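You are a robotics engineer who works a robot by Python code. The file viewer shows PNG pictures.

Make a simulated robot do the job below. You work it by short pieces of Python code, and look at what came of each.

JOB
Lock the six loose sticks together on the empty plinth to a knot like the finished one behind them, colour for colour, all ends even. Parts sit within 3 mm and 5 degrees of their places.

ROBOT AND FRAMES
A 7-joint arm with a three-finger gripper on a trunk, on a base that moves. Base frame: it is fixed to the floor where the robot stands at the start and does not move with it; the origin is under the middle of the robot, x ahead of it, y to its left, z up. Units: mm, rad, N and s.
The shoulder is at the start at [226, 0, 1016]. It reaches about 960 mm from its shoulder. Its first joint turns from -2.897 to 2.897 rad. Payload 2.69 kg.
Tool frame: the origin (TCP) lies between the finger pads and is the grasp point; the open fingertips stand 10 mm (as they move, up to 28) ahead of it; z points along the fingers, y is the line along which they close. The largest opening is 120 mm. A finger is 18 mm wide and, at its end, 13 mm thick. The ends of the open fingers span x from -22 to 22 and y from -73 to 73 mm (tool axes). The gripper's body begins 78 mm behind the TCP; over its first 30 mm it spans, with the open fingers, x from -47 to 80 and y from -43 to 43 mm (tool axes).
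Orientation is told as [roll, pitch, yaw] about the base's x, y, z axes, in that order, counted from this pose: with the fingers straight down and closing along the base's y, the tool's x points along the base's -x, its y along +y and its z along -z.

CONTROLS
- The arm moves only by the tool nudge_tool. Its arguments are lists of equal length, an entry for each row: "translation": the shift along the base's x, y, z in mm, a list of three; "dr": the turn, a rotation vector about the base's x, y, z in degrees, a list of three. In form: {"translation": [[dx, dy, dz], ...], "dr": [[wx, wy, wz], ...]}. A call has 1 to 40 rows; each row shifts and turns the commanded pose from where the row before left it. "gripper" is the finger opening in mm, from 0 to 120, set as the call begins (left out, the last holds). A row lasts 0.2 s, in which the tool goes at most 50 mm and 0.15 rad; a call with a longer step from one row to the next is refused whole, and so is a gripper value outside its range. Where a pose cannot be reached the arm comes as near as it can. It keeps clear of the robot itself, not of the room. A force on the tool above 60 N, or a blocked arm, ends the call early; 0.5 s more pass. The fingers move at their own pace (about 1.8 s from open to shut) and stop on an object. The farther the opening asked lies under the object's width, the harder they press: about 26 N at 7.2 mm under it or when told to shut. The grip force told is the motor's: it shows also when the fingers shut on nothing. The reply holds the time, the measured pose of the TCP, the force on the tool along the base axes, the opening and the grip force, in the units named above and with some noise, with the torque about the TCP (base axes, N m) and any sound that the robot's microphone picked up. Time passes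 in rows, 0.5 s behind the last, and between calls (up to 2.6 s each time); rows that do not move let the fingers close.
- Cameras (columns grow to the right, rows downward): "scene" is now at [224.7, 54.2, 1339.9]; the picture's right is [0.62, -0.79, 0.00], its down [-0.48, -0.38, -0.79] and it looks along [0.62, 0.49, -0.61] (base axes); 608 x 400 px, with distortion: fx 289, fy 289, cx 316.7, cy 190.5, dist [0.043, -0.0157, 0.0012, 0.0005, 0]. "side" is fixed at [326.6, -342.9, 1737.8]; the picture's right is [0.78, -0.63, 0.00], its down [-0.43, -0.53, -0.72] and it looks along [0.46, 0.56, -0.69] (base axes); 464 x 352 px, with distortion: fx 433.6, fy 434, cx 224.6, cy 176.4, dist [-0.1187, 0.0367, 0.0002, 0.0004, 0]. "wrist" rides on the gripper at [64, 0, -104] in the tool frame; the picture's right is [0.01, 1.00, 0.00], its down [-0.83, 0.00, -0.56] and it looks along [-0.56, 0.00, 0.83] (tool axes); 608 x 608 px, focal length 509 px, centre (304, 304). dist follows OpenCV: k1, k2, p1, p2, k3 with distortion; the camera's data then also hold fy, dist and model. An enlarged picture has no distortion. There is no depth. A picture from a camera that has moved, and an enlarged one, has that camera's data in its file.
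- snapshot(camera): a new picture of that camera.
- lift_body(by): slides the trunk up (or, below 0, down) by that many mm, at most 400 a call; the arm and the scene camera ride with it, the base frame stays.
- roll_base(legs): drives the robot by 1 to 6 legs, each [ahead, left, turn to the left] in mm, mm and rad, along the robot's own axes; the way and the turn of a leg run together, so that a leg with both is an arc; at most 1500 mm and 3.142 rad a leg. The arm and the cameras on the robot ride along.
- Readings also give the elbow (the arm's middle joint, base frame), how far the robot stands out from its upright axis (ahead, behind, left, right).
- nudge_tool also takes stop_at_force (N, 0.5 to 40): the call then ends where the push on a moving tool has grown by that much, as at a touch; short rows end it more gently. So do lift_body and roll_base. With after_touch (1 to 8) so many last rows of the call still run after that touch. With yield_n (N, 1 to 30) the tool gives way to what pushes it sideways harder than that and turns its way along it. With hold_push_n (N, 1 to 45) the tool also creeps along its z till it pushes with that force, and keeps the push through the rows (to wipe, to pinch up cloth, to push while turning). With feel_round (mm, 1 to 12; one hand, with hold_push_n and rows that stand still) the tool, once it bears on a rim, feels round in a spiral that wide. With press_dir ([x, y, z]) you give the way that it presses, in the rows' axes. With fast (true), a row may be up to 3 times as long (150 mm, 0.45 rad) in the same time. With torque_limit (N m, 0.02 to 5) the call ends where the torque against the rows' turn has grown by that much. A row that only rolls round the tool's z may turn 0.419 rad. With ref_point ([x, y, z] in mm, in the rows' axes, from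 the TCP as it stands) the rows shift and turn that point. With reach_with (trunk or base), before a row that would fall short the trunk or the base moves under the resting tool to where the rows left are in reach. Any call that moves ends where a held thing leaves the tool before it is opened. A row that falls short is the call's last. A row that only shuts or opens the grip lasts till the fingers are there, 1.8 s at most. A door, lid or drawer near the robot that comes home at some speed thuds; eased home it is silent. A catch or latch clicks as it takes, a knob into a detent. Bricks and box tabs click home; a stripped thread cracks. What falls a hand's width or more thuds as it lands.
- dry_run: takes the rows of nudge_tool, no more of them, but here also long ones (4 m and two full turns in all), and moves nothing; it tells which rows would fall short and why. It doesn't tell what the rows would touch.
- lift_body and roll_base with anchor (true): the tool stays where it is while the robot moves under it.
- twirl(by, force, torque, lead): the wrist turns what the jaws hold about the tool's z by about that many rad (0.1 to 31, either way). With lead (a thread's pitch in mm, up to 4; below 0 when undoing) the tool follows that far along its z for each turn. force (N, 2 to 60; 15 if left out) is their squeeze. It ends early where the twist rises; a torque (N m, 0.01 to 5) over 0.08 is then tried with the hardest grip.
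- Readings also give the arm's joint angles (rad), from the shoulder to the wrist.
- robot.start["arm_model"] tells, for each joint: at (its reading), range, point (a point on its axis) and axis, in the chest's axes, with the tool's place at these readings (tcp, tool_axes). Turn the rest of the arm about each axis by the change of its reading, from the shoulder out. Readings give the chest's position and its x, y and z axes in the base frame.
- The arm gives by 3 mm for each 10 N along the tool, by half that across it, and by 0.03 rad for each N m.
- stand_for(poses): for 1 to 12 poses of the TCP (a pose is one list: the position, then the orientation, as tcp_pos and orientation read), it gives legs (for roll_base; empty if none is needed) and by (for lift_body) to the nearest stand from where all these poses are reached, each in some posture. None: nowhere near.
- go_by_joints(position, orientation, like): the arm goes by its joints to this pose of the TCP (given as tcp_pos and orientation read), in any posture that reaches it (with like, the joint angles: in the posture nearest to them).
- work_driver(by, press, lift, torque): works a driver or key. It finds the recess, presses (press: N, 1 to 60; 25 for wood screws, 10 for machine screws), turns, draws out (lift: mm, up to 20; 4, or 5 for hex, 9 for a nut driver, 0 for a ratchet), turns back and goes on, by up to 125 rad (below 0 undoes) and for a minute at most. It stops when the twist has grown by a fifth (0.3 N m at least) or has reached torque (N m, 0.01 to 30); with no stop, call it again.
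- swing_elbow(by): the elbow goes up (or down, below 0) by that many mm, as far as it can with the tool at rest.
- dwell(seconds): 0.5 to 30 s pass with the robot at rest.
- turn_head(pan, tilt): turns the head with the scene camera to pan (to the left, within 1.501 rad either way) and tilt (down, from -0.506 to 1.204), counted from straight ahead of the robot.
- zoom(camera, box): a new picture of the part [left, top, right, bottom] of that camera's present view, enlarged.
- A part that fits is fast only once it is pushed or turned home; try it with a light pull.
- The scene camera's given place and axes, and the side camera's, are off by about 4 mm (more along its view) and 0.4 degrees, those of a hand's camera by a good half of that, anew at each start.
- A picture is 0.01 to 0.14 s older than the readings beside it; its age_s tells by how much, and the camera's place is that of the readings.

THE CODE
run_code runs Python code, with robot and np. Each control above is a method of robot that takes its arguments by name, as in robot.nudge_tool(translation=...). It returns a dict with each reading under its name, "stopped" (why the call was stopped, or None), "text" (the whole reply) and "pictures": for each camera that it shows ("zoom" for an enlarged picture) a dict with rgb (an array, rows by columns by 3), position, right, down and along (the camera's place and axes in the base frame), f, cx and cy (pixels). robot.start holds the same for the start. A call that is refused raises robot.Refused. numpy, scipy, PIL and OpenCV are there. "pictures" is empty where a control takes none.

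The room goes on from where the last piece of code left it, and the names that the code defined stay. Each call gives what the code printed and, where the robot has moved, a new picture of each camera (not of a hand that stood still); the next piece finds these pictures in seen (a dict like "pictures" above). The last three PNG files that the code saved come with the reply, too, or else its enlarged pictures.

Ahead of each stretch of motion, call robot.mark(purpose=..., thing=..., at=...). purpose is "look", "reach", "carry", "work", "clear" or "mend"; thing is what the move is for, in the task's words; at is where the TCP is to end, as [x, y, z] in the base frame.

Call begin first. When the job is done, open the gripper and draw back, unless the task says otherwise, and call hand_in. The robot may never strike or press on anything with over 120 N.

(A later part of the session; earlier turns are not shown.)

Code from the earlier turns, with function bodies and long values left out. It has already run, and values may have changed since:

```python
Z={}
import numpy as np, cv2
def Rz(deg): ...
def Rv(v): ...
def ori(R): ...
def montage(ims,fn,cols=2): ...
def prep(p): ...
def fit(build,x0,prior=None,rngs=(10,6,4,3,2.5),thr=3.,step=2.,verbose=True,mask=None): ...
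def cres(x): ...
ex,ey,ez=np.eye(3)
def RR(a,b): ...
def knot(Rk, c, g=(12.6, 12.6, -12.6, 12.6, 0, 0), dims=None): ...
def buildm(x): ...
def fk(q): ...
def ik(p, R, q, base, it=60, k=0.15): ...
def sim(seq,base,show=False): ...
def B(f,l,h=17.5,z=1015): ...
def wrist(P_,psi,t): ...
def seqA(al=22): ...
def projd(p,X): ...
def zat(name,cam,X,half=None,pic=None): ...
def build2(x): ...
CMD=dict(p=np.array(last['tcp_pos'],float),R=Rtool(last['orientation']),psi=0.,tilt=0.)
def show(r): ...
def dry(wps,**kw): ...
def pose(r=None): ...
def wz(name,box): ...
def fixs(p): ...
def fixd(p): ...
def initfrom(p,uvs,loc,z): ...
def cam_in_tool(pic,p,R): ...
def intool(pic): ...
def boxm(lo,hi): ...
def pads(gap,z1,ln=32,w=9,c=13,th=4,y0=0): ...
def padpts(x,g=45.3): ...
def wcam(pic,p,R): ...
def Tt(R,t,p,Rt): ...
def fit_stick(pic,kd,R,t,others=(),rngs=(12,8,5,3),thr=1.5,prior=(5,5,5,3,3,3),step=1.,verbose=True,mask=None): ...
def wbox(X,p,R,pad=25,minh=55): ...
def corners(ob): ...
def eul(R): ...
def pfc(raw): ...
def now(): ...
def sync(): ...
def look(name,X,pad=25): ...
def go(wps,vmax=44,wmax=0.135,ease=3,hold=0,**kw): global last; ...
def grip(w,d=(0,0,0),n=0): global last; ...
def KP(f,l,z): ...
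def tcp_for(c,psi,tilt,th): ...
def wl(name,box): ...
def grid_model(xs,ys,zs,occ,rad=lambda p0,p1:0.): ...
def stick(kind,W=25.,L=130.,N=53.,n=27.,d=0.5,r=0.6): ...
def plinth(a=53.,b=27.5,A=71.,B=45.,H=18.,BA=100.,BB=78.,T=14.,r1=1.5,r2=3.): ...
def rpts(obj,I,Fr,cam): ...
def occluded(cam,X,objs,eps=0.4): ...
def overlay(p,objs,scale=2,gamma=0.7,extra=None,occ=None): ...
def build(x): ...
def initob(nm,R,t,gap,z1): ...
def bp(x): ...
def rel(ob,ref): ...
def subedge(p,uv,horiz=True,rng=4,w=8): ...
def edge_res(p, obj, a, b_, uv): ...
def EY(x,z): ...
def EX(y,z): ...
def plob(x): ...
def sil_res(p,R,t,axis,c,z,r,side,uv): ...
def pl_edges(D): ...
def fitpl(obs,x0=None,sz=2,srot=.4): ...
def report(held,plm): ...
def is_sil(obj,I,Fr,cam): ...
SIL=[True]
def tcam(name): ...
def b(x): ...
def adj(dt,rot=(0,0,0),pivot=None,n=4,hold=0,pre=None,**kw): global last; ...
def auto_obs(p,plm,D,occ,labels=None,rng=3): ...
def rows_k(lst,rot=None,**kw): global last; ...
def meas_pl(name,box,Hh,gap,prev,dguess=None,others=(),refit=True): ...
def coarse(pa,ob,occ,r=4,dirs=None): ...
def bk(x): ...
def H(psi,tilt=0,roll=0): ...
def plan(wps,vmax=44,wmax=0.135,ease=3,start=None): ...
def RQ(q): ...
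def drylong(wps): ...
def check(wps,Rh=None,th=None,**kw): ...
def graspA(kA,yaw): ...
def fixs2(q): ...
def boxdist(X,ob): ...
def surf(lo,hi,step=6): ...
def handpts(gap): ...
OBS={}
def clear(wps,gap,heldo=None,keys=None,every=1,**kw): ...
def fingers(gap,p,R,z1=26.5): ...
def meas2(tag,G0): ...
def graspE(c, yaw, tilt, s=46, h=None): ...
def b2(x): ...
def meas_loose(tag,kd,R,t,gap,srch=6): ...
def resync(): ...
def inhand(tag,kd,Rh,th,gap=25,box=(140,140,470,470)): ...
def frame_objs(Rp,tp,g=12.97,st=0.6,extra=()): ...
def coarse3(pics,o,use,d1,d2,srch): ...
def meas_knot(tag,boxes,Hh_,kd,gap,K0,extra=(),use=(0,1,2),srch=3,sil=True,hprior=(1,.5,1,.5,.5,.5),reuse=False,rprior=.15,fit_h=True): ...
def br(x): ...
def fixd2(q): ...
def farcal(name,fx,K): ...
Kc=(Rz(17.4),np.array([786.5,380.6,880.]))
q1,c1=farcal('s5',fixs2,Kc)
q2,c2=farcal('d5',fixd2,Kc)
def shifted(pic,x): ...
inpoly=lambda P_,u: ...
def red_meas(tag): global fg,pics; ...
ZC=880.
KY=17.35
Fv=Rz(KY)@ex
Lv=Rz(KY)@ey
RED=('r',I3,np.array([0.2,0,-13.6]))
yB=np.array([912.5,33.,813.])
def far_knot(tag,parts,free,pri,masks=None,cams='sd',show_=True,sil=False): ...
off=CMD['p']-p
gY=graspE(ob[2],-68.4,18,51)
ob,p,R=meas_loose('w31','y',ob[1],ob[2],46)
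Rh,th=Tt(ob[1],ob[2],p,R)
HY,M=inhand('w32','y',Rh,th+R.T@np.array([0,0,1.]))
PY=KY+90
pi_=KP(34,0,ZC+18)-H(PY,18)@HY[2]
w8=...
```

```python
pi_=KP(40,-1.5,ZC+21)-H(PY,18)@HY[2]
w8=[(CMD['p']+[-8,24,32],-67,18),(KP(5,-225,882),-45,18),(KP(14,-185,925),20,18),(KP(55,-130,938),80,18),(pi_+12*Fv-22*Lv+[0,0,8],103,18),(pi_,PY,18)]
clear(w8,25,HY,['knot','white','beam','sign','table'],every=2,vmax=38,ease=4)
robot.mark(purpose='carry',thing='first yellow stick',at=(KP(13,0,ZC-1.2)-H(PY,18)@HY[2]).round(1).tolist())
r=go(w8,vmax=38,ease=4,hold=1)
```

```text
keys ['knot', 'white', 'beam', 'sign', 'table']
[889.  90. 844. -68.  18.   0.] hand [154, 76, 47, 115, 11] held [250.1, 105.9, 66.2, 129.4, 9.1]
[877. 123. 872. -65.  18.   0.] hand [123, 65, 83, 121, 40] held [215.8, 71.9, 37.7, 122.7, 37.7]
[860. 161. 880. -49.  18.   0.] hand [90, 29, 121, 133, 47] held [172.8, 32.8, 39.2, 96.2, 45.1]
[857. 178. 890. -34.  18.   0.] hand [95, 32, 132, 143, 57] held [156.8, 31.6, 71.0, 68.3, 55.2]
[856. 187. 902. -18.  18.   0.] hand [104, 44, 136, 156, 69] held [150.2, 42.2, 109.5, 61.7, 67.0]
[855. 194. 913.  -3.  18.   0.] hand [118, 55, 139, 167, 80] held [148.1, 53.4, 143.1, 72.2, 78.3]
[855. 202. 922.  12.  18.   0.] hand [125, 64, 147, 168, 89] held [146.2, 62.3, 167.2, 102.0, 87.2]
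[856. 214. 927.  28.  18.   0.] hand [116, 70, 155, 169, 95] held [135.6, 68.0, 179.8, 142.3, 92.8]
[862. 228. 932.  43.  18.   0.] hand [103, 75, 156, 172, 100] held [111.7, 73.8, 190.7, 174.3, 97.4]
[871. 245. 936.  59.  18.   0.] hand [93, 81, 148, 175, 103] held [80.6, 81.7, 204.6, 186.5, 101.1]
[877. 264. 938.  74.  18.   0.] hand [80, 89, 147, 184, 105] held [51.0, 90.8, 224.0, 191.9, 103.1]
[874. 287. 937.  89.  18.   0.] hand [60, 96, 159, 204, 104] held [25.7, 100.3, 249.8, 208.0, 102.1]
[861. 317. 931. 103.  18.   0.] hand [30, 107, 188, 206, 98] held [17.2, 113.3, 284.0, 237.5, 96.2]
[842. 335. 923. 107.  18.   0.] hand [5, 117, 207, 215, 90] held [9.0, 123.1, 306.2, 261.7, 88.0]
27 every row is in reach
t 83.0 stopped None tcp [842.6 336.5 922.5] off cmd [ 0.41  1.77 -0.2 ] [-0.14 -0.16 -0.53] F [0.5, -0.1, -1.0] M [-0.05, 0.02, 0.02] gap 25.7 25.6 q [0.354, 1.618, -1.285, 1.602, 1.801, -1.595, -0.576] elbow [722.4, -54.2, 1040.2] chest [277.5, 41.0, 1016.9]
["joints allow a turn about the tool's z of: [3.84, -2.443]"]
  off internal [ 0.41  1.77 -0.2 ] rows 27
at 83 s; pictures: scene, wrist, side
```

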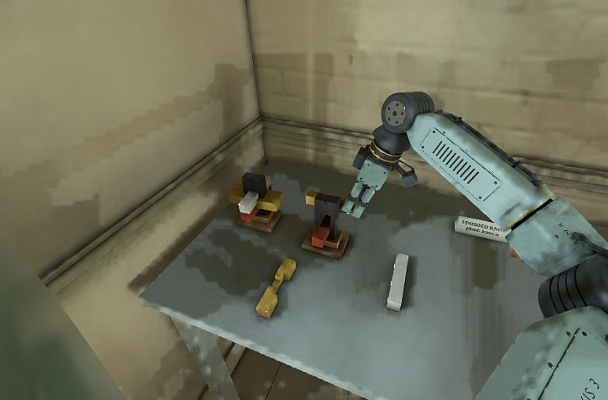

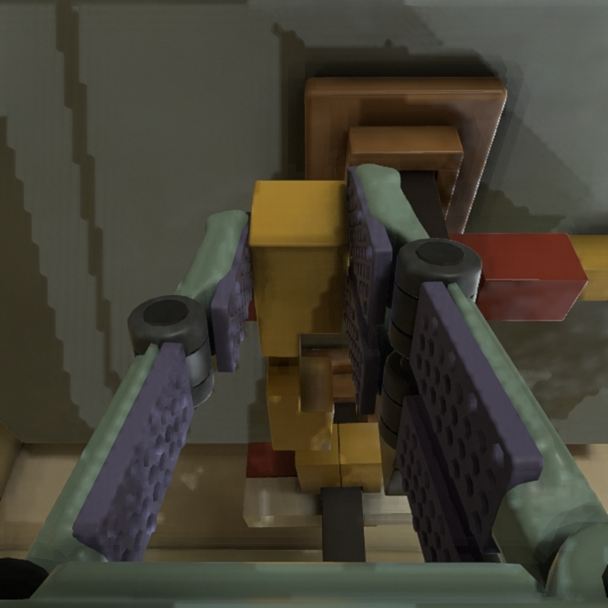

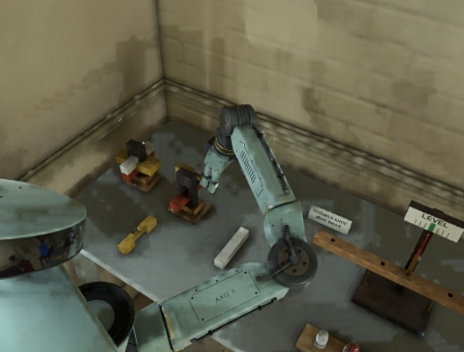

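```python
def hand_occ(gap,p,R):
    return fingers(gap,p,R)+[(boxm([-34,-45,-160],[34,45,-78]),R,p),(boxm([-62,-50,-300],[52,50,-100]),R,p)]
KW=[KP(0,0,ZC)]
def joint(tag,parts,Hh_,gap,wboxes,cams='sd',masks=None,hsig=(1,.3,1,.4,.4,.4),srch=4,reuse=False,gam=.6,free=(),pri=()):
    if not reuse:
        for i,b_ in enumerate(wboxes): wz(tag+'w%d'%i,list(b_))
        if 's' in cams: zat(tag+'s','scene',KP(0,0,875),54)
        if 'd' in cams: zat(tag+'d','side',KP(0,0,875),40)
    Wp_=[tcam(tag+'w%d'%i) for i in range(len(wboxes))];p,R=pfc(Z[tag+'w0'])
    Fp=([shifted(fixs2(Z[tag+'s']),c1)] if 's' in cams else [])+([shifted(fixd2(Z[tag+'d']),c2)] if 'd' in cams else [])
    for q in Wp_+Fp: prep(q)
    nw,nf=len(Wp_),len(Fp);Rk,tk=Kc;nb=6+6+2*nf+4
    def state(x):
        Rw=Rv(x[3:6])@Rz(KY);tw=KW[0]+x[:3]
        Rt=Rk@Rw.T@R;pt=tk+Rk@Rw.T@(p-tw)      # tool pose in the far cameras' frame
        return Rt,pt
    def bb(x):
        Rt,pt=state(x);ex_=list(parts)
        for k,j in enumerate(free):
            y=x[nb+6*k:nb+6+6*k];ex_[j]=(parts[j][0],Rv(y[3:])@parts[j][1],parts[j][2]+y[:3])
        o=frame_objs(Rk,tk,extra=ex_)
        for j in (0,1): o[j]=(o[j][0],o[j][1],o[j][2]+Rk@np.r_[x[12+2*nf+2*j:14+2*nf+2*j]+BOFF[j],0])
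        if Hh_ is not None: o.append((Hh_[0],Rt@Rv(x[9:12])@Hh_[1],pt+Rt@(Hh_[2]+x[6:9])))
        n=len(o);pics=[]
        for q in Wp_:
            q=dict(q);q['position']=pt+Rt@q['position']
            for k in ('right','down','along'): q[k]=Rt@q[k]
            pics.append(q)
        pics+=[shifted(q,np.r_[x[12+2*i:14+2*i],0]) for i,q in enumerate(Fp)]
        fw=fingers(gap,pt,Rt);ff=hand_occ(gap+1,pt,Rt)
        return pics,{i:o+(fw if i<nw else ff) for i in range(nw+nf)},[(i,j) for i in range(nw+nf) for j in range(n)]
    pr=np.r_[2,2,1.5,.2,.2,.25,hsig,np.ones(2*nf)*1.5,np.ones(4)*.2,np.concatenate([np.array(q,float) for q in pri]) if free else []];x0=np.zeros(len(pr));pics,O,pairs=bb(x0);n=max(j for i,j in pairs)+1;ns=3+len(parts)
    x0[:3]=coarse3(pics[:nw],O[0],range(ns),pics[0]['down'],pics[0]['right'],srch)
    for i in range(nf):
        q=pics[nw+i];d=coarse3([q],O[nw+i],(0,1,2),q['down'],q['right'],2);x0[12+2*i:14+2*i]=[d@q['right'],d@q['down']]
    mk=(lambda i,j,u,X:masks[i-nw](u) if i>=nw and masks[i-nw] else np.ones(len(u),bool)) if masks else None
    x=x0
    for sil,rngs in ((True,(8,5)),(False,(3.5,2.5))):
        SIL[0]=sil;x,s_,M=fit(bb,x,prior=lambda x:x/pr*2,rngs=rngs,thr=3.5,step=1.2,mask=mk,verbose=False)
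        pics,O,pairs=bb(x)
        if Hh_ is not None:
            h=O[0][n-1];Rr=Rk.T@h[1];t=Rk.T@(h[2]-tk);print('sil' if sil else 'all','held centre',t,'rpy',eul(Rr))
    print('knot',KW[0]+x[:3],x[3:6],'inhand',x[6:12],'cams',x[12:12+2*nf],'blacks',x[12+2*nf:nb]+np.ravel(BOFF))
    for k,j in enumerate(free): y=x[nb+6*k:nb+6+6*k];print(parts[j][0],'centre',parts[j][2]+y[:3],'turn',y[3:])
    montage([overlay(pics[i],O[i][:n],1,gam,occ=O[i][n:]) for i in range(nw)],'t1.png',3)
    if nf: montage([overlay(pics[i],O[i][:n],2,gam,occ=O[i][n:]) for i in range(nw,nw+nf)],'t2.png',2)
    Rt,pt=state(x);Z['last_tool']=(Rk.T@Rt,Rk.T@(pt-tk))
    return (Rr,t) if Hh_ is not None else x
BOFF=np.array([[-.15,-.05],[-.05,-.1]]);RED=('r',Rz(.3),np.array([0.3,-.05,-13.6]))
Rr,t=joint('y1',[RED],HY,25,[(230,60,590,420),(170,160,480,470)])
```

```text
sil held centre [41.19 -0.5  20.49] rpy [-0.02  0.58 89.53]
all held centre [41.19 -0.55 20.41] rpy [-0.04  0.47 89.71]
knot [786.35 381.65 879.8 ] [ 0.29  0.36 -0.11] inhand [-0.51  0.04  0.81  0.25 -0.33 -0.07] cams [ 0.14 -0.09 -0.12 -0.11] blacks [-0.2  -0.01 -0.07 -0.13]
at 83 s; pictures: t1.png
```

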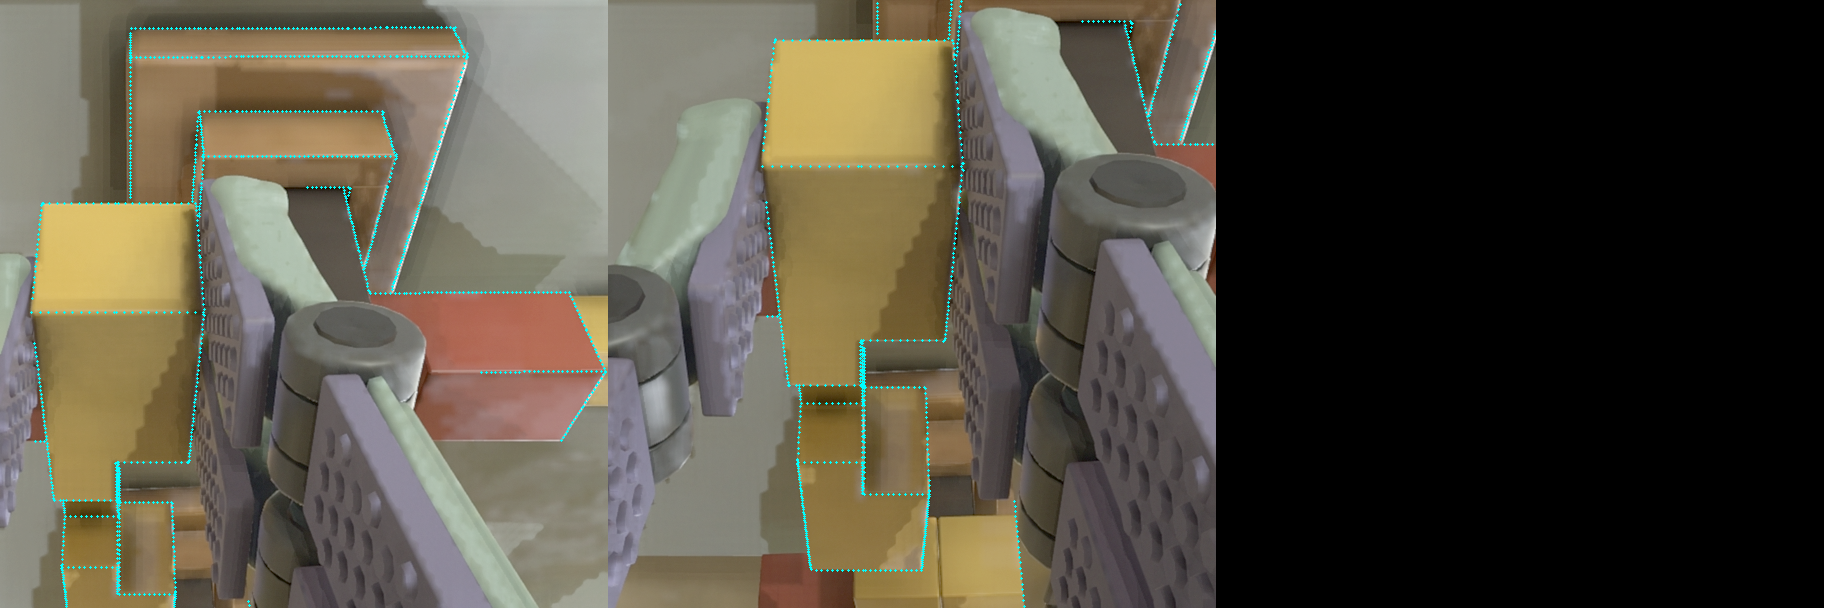

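View /workdir/runs/start0/t2.png

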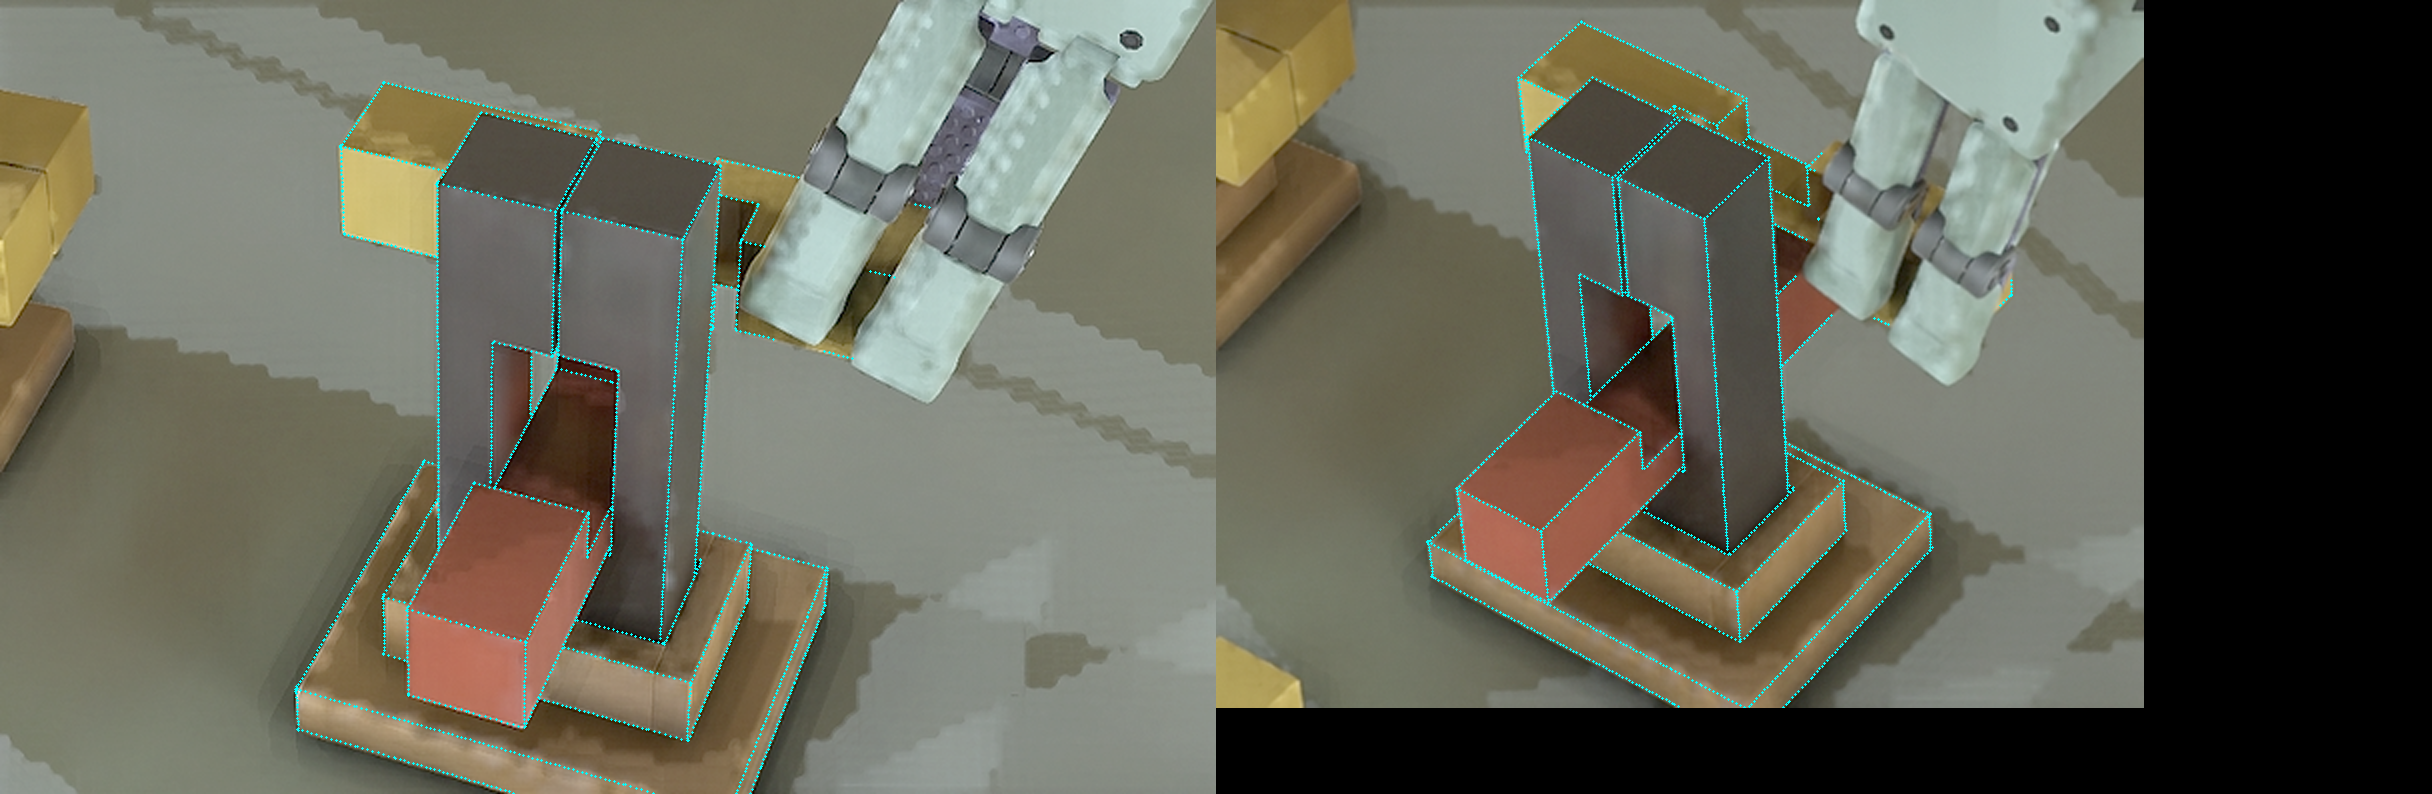

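```python
HY=(HY[0],Rv([.25,-.33,-.07])@HY[1],HY[2]+np.array([-.5,.04,.8]))
p,R=now();cen=p+R@HY[2]
r=adj((-13.2,0.45,-5.2),(0.47,0,0.35),cen,n=4,hold=1)
KW[0]=np.array([786.3,381.2,879.8])
Rr,t=joint('y2',[RED],HY,25,[(200,60,560,420),(170,160,480,470)])
```

```text
t 84.1 stopped None tcp [831.  331.9 916.5] off cmd [ 1.14  0.75 -0.51] [-0.2  -0.   -0.48] F [-0.1, -1.4, -0.5] M [-0.01, -0.02, 0.0] gap 25.7 25.8 q [0.377, 1.6, -1.281, 1.655, 1.799, -1.588, -0.555] elbow [720.5, -62.9, 1038.3] chest [277.5, 41.1, 1016.9]
["joints allow a turn about the tool's z of: [3.84, -2.443]"]
sil held centre [28.75  0.51 15.15] rpy [-0.15  0.2  89.85]
all held centre [28.57  0.41 15.11] rpy [-0.1   0.14 89.85]
knot [786.78 381.45 881.27] [0.29 0.67 0.12] inhand [-0.   -0.16 -0.05 -0.14 -0.03  0.09] cams [ 0.01 -0.05 -0.18 -0.07] blacks [-0.06  0.04  0.06 -0.1 ]
at 84 s; pictures: scene, wrist, side, t1.png
```

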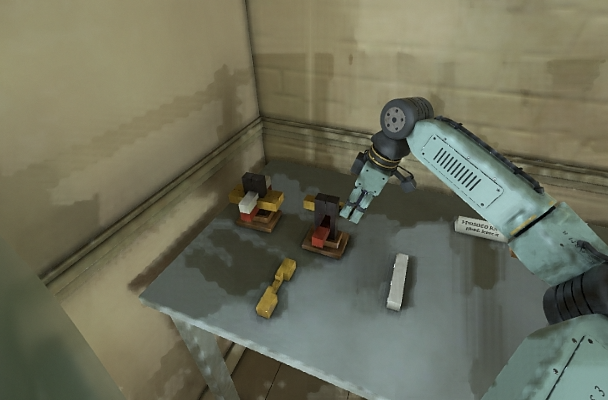

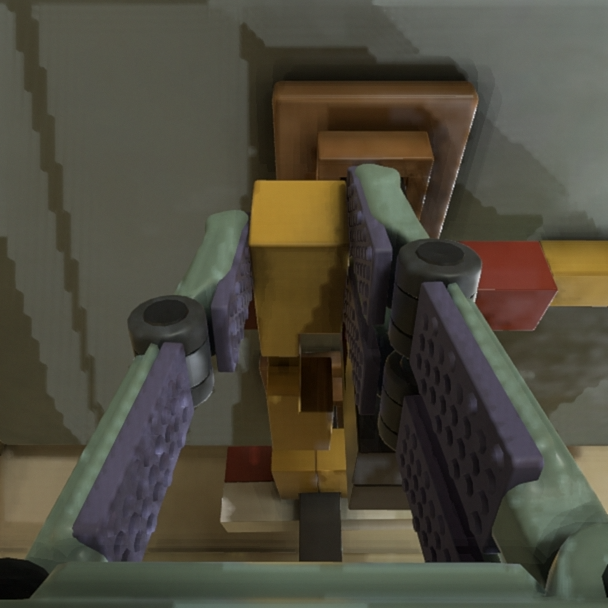

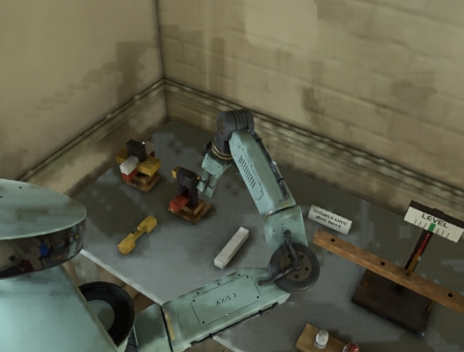

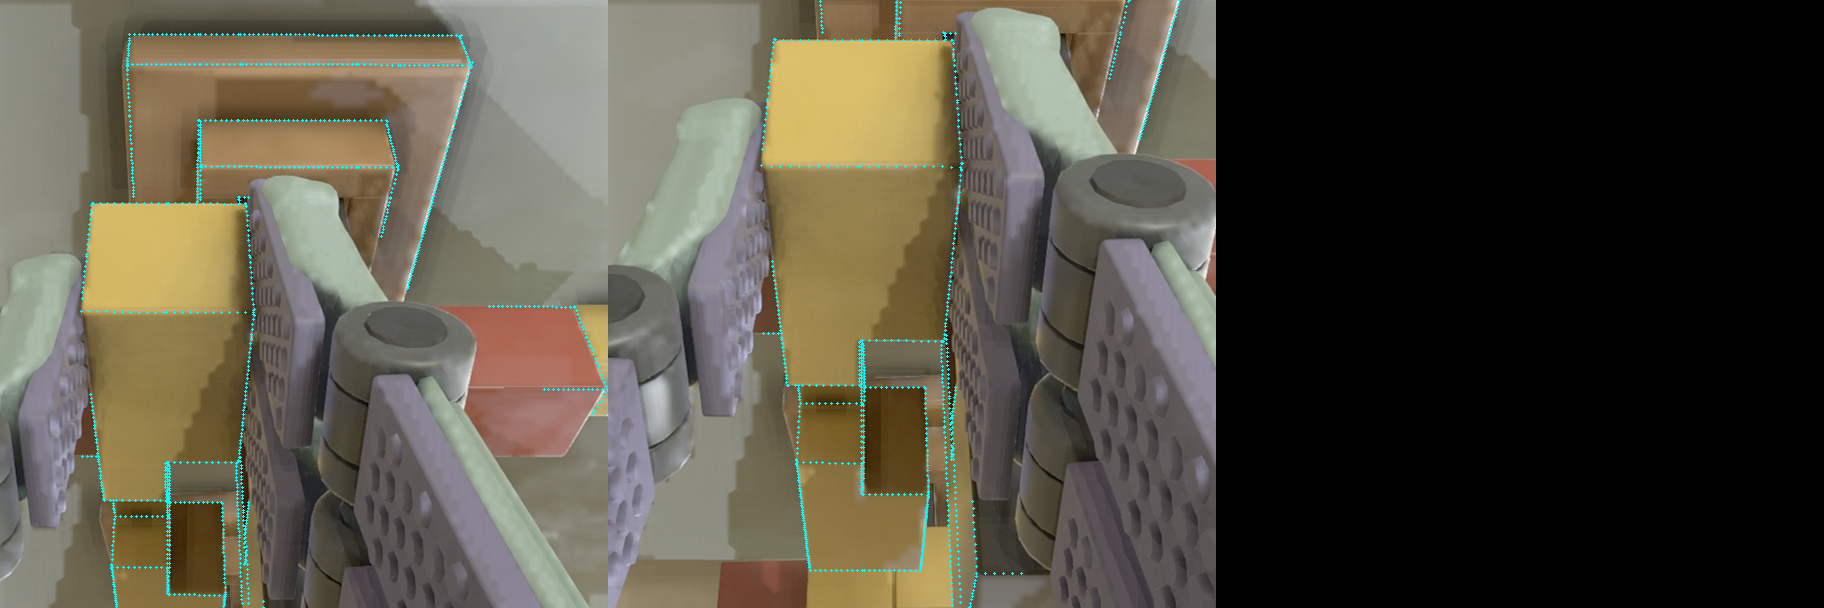

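```python
r=rows_k([(-0.8,-0.55,-0.3),(-1.2,0,-0.3),(-1.8,0,-0.3),(-2.8,0,0),(-3.5,0,0),(-3,0,0),(-1.5,0,0),(-0.6,0,0),(0,0,0)],rot=[(0.1,0,0.12)]+[(0,0,0)]*8,stop_at_force=3)
Rr,t=joint('y3',[RED],HY,25,[(170,60,530,420),(170,160,480,470)])
```

```text
t 86.1 stopped None tcp [815.2 326.1 916.8] off cmd [-0.32  0.    0.69] [-0.3  -0.03 -0.54] F [0.3, -0.2, -0.5] M [-0.03, 0.02, 0.0] gap 25.7 25.9 q [0.405, 1.597, -1.283, 1.717, 1.805, -1.578, -0.522] elbow [719.3, -72.2, 1035.4] chest [277.4, 40.6, 1018.0]
["joints allow a turn about the tool's z of: [3.84, -2.443]"]
sil held centre [12.7  -0.24 13.95] rpy [ 0.49 -0.28 90.17]
all held centre [12.5  -0.29 14.11] rpy [ 0.44 -0.12 90.1 ]
knot [787.15 382.05 880.63] [ 0.35  0.02 -0.1 ] inhand [ 0.1  -0.11 -0.54 -0.03 -0.19  0.08] cams [ 0.24 -0.08 -0.13 -0.11] blacks [-0.22  0.01 -0.09 -0.12]
at 86 s; pictures: scene, wrist, side, t1.png
```

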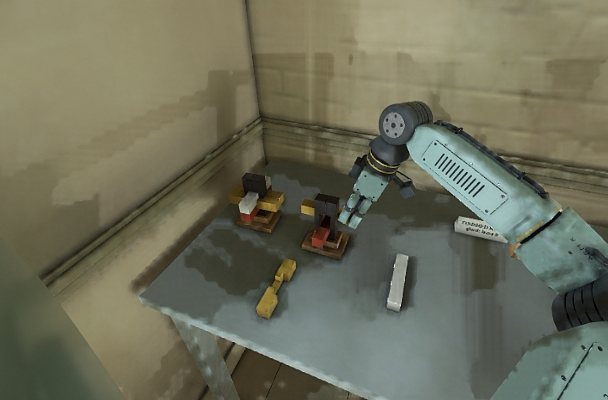

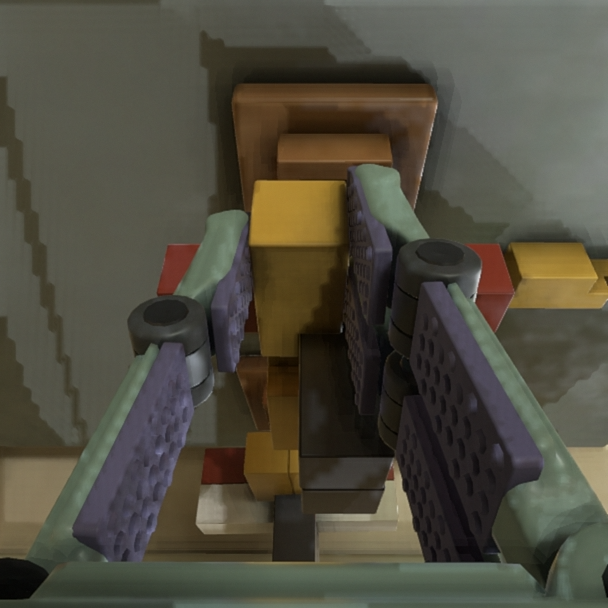

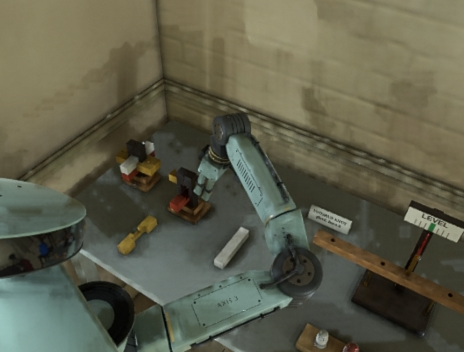

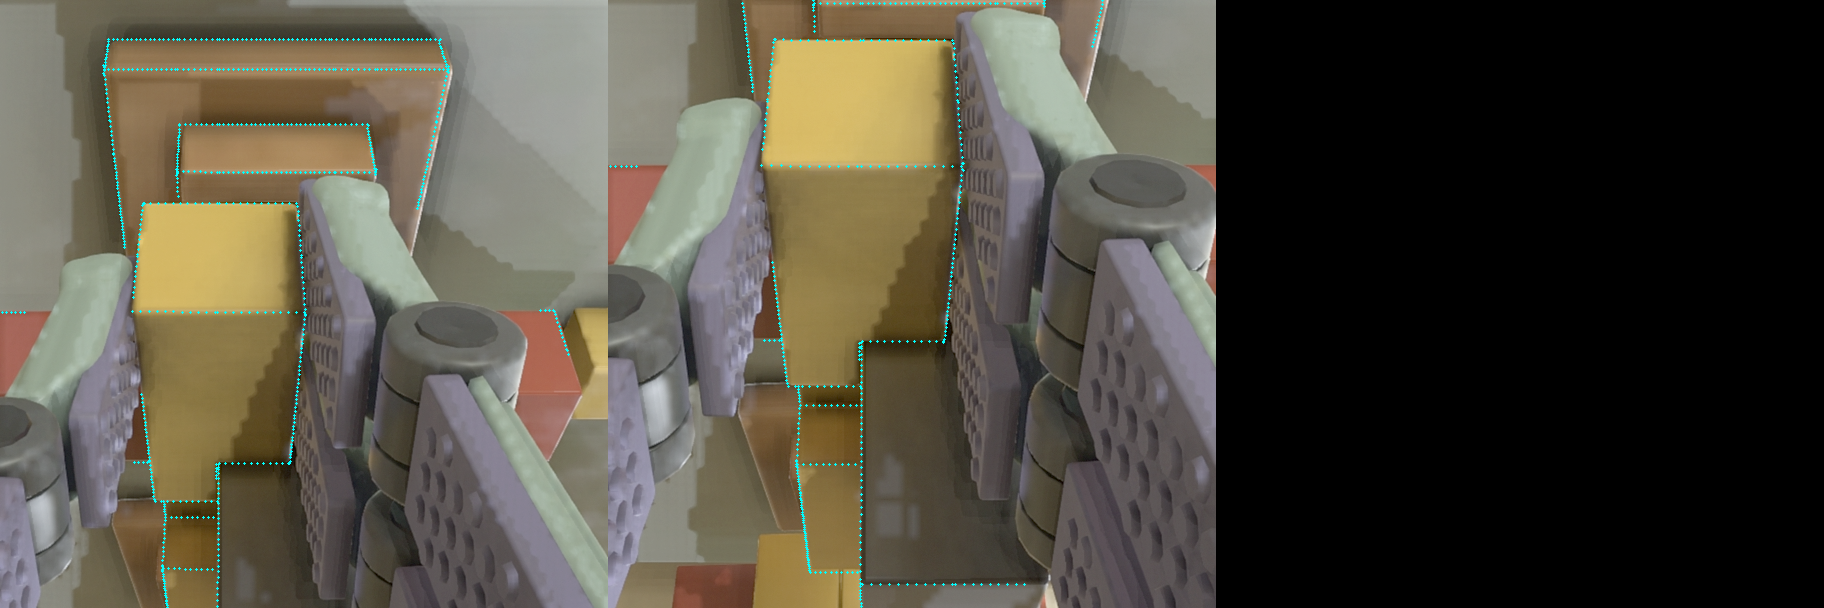

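View /workdir/runs/start0/t2.png

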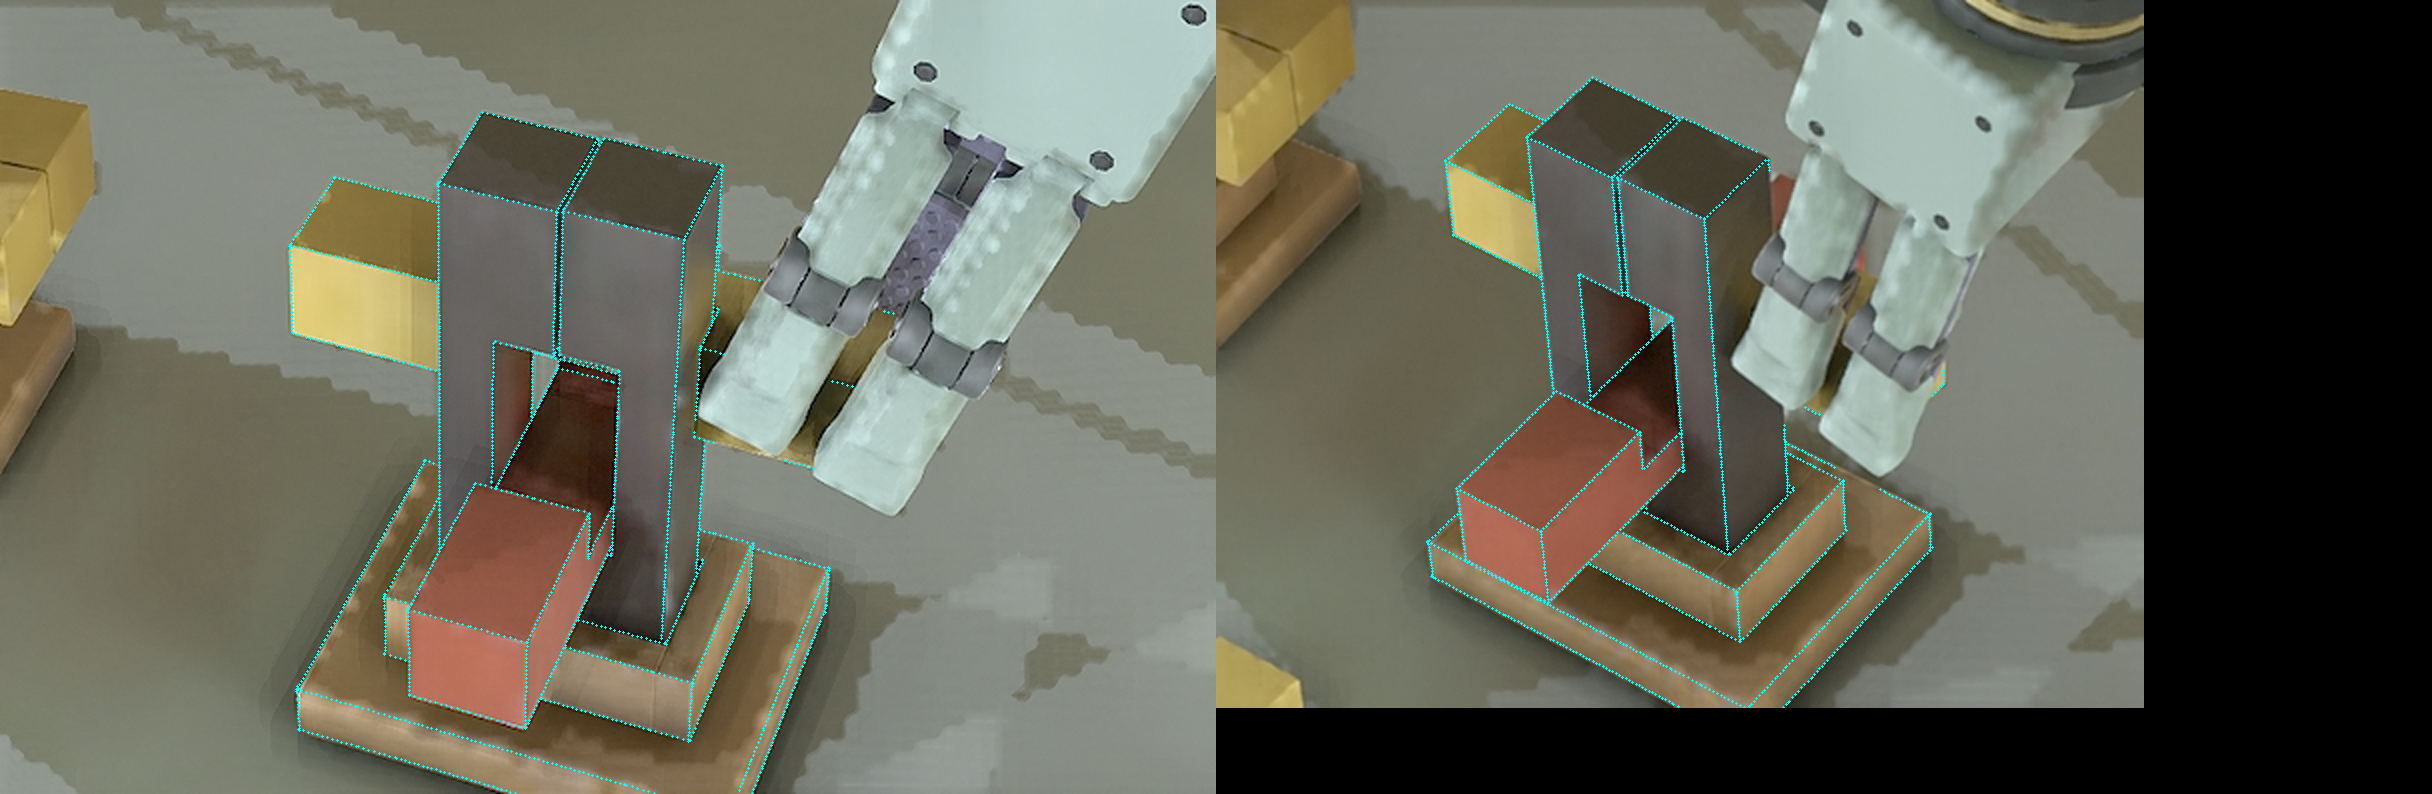

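```python
r=rows_k([(0.7,0.2,-0.6),(0.1,0,-1.2),(0,0,-1.8),(0,0,-2.5),(0,0,-3),(0,0,-2.5),(0,0,-1.5),(0,0,-1),(0,0,-.6),(0,0,-.5),(0,0,-.4),(0,0,0)],stop_at_force=2.5)
Rr,t=joint('y4',[RED],HY,25,[(150,80,510,440),(170,160,480,470)],free=[0],pri=[(.5,.3,.2,.1,.5,.3)])
```

```text
t 88.7 stopped None tcp [817.4 327.8 901.2] off cmd [1.18 1.27 0.69] [-0.26 -0.14 -0.52] F [0.6, 0.1, 0.0] M [-0.05, 0.02, -0.01] gap 25.7 25.2 q [0.408, 1.573, -1.3, 1.728, 1.78, -1.564, -0.525] elbow [721.1, -69.8, 1029.8] chest [277.4, 40.7, 1018.0]
["joints allow a turn about the tool's z of: [3.84, -2.443]"]
sil held centre [13.78  0.25 -1.34] rpy [ 0.26 -0.35 90.09]
all held centre [13.65  0.29 -1.29] rpy [ 0.24 -0.25 90.14]
knot [787.02 382.52 880.64] [ 0.12  0.34 -0.09] inhand [ 0.2  -0.07 -0.74 -0.16 -0.17  0.1 ] cams [ 0.15 -0.07 -0.16 -0.11] blacks [-0.2  -0.    0.03 -0.09]
r centre [  0.36  -0.11 -13.68] turn [ 0.    0.31 -0.08]
at 89 s; pictures: scene, wrist, side, t1.png
```

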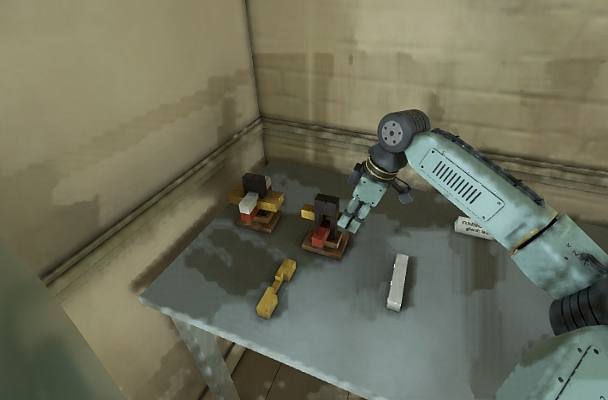

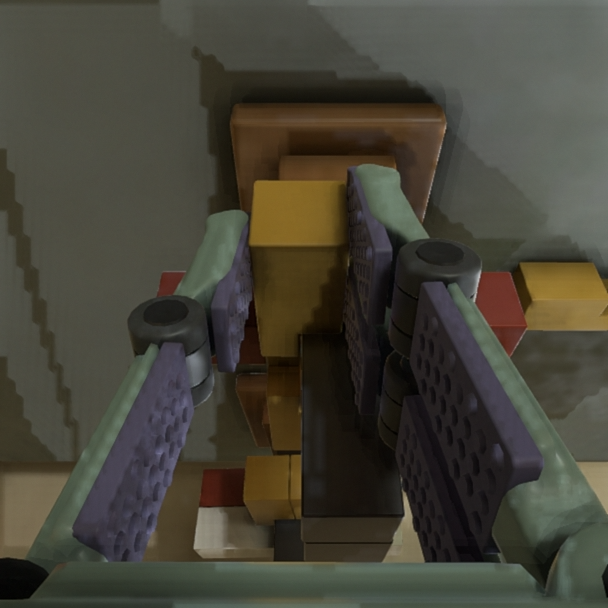

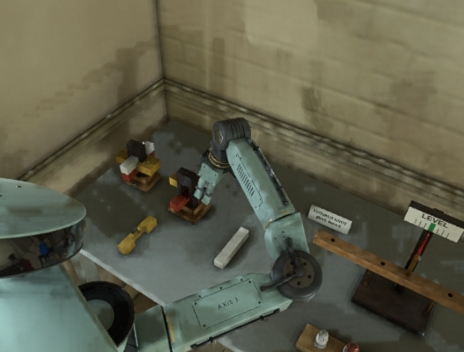

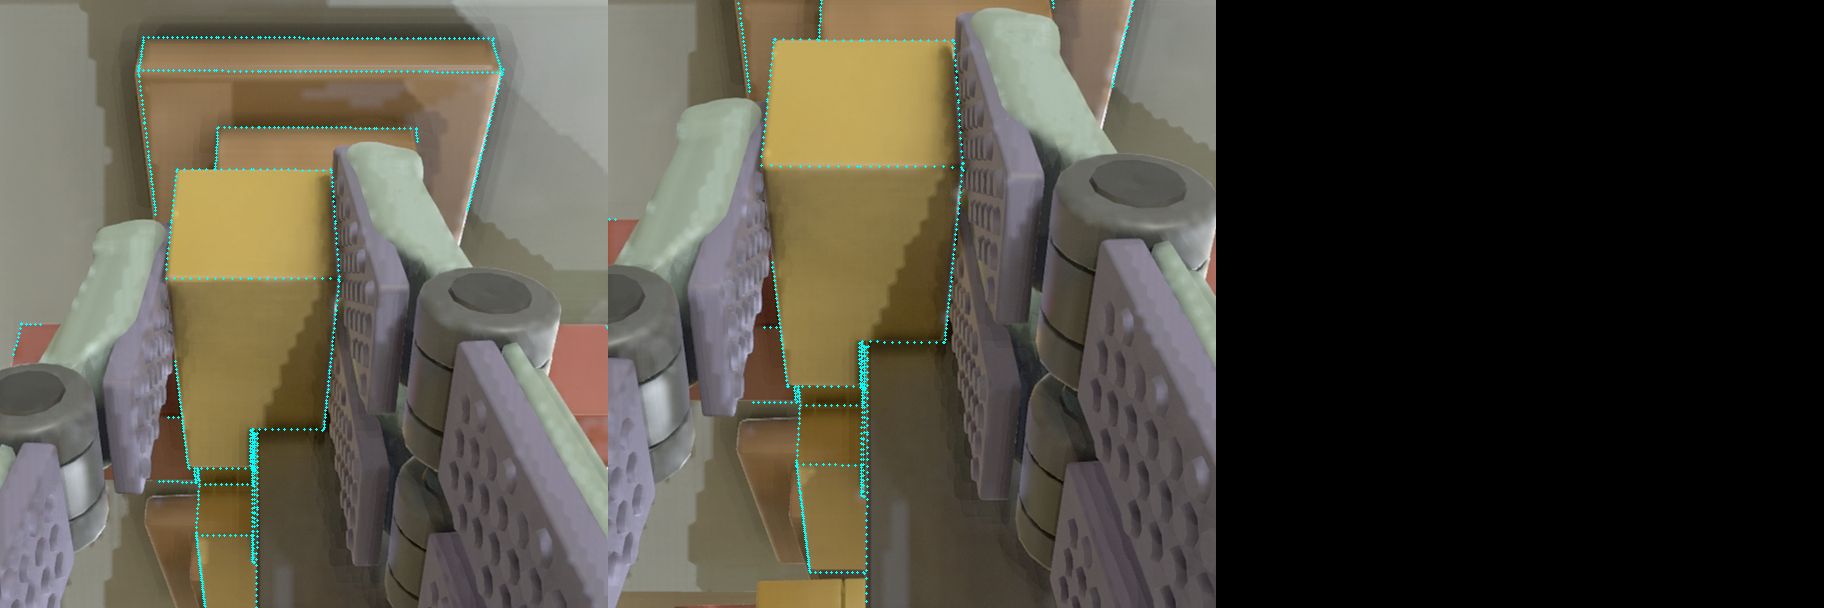

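View /workdir/runs/start0/t2.png

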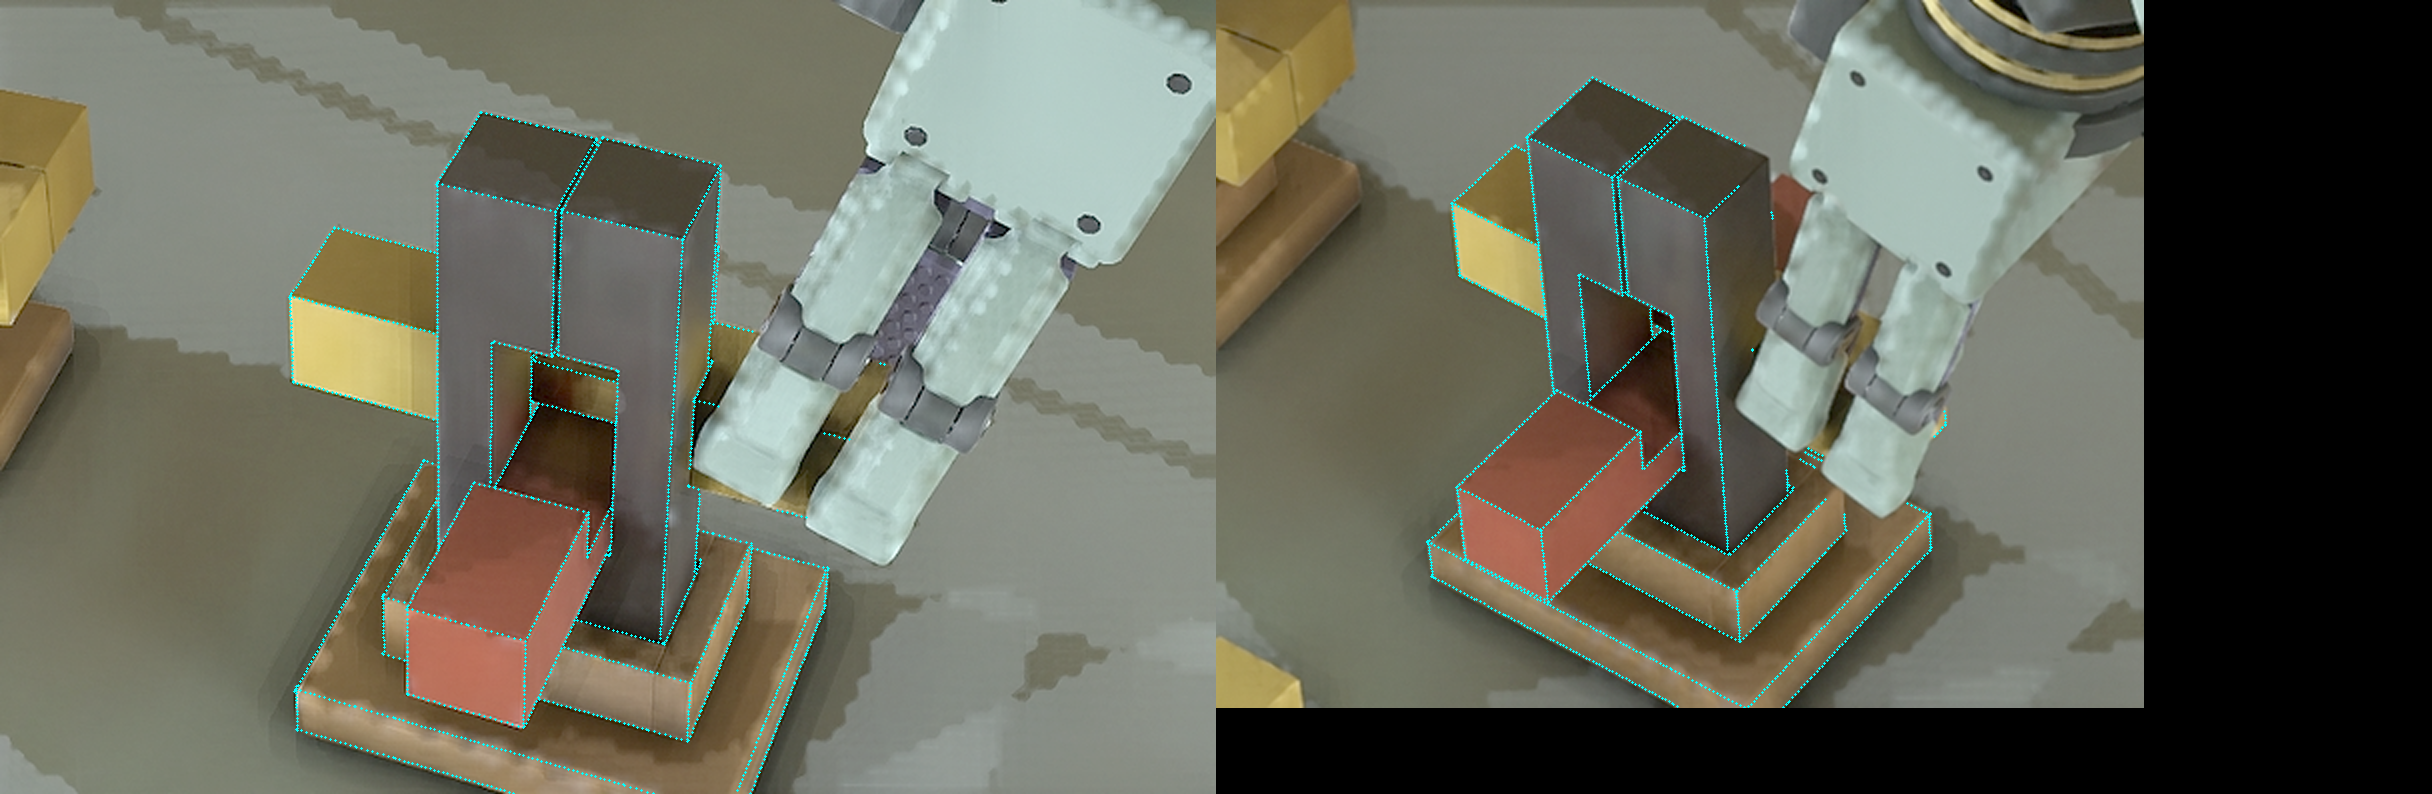

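```python
YF=('y',RR(ey,-ex),np.array([13.6,0.3,-1.2]))
c0=np.array([786.7,381.3,0]);ZC=880.4
OBS['knot']=frame_objs(Rz(KY),KP(0,0,ZC),extra=[RED,YF])
yA=np.array([615.,381.,813.2]);gA=yA-46*(Rz(17.5)@ex)+[0,0,12.7-8+25.5];preA=gA+[0,0,36];print(gA)
resync();CMD.update(psi=PY,tilt=18,roll=0)
w9=[(CMD['p']-46*H(PY,18)[:,2]-6*Lv,PY,18),(KP(-70,-105,965),75,12),(KP(-185,-10,925),32,3),(preA+[0,0,14],19,0),(preA,17.5,0)]
clear(w9,44,None,['knot','white','yA','model','table'],vmax=36,ease=4)
```

```text
[571.13 367.17 843.4 ]
keys ['knot', 'white', 'yA', 'model', 'table']
[819. 326. 909. 107.  18.   0.] hand [7, 109, 124, 168, 77]
[822. 320. 926. 107.  18.   0.] hand [10, 112, 138, 176, 93]
[823. 306. 948. 107.  18.   0.] hand [28, 117, 158, 192, 115]
[808. 285. 957. 100.  17.   0.] hand [43, 118, 163, 208, 125]
[791. 274. 961.  92.  15.   0.] hand [53, 120, 163, 214, 129]
[774. 265. 964.  85.  14.   0.] hand [64, 120, 161, 218, 132]
[756. 261. 965.  77.  12.   0.] hand [73, 120, 158, 220, 134]
[736. 261. 964.  69.  11.   0.] hand [81, 120, 150, 218, 133]
[713. 267. 960.  62.   9.   0.] hand [79, 120, 139, 212, 130]
[689. 276. 954.  54.   8.   0.] hand [78, 121, 124, 206, 124]
[663. 287. 946.  47.   6.   0.] hand [82, 125, 107, 201, 116]
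[638. 301. 936.  39.   5.   0.] hand [93, 137, 92, 198, 107]
[613. 317. 925.  32.   3.   0.] hand [105, 154, 74, 196, 97]
[590. 342. 914.  26.   1.   0.] hand [120, 180, 61, 180, 87]
[575. 361. 904.  21.   0.   0.] hand [131, 201, 51, 168, 76]
[571. 367. 888.  18.   0.   0.] hand [135, 204, 37, 158, 61]
[571. 367. 879.  18.   0.   0.] hand [131, 203, 28, 153, 52]
17 every row is in reach
at 89 s; pictures: scene, wrist, side
```

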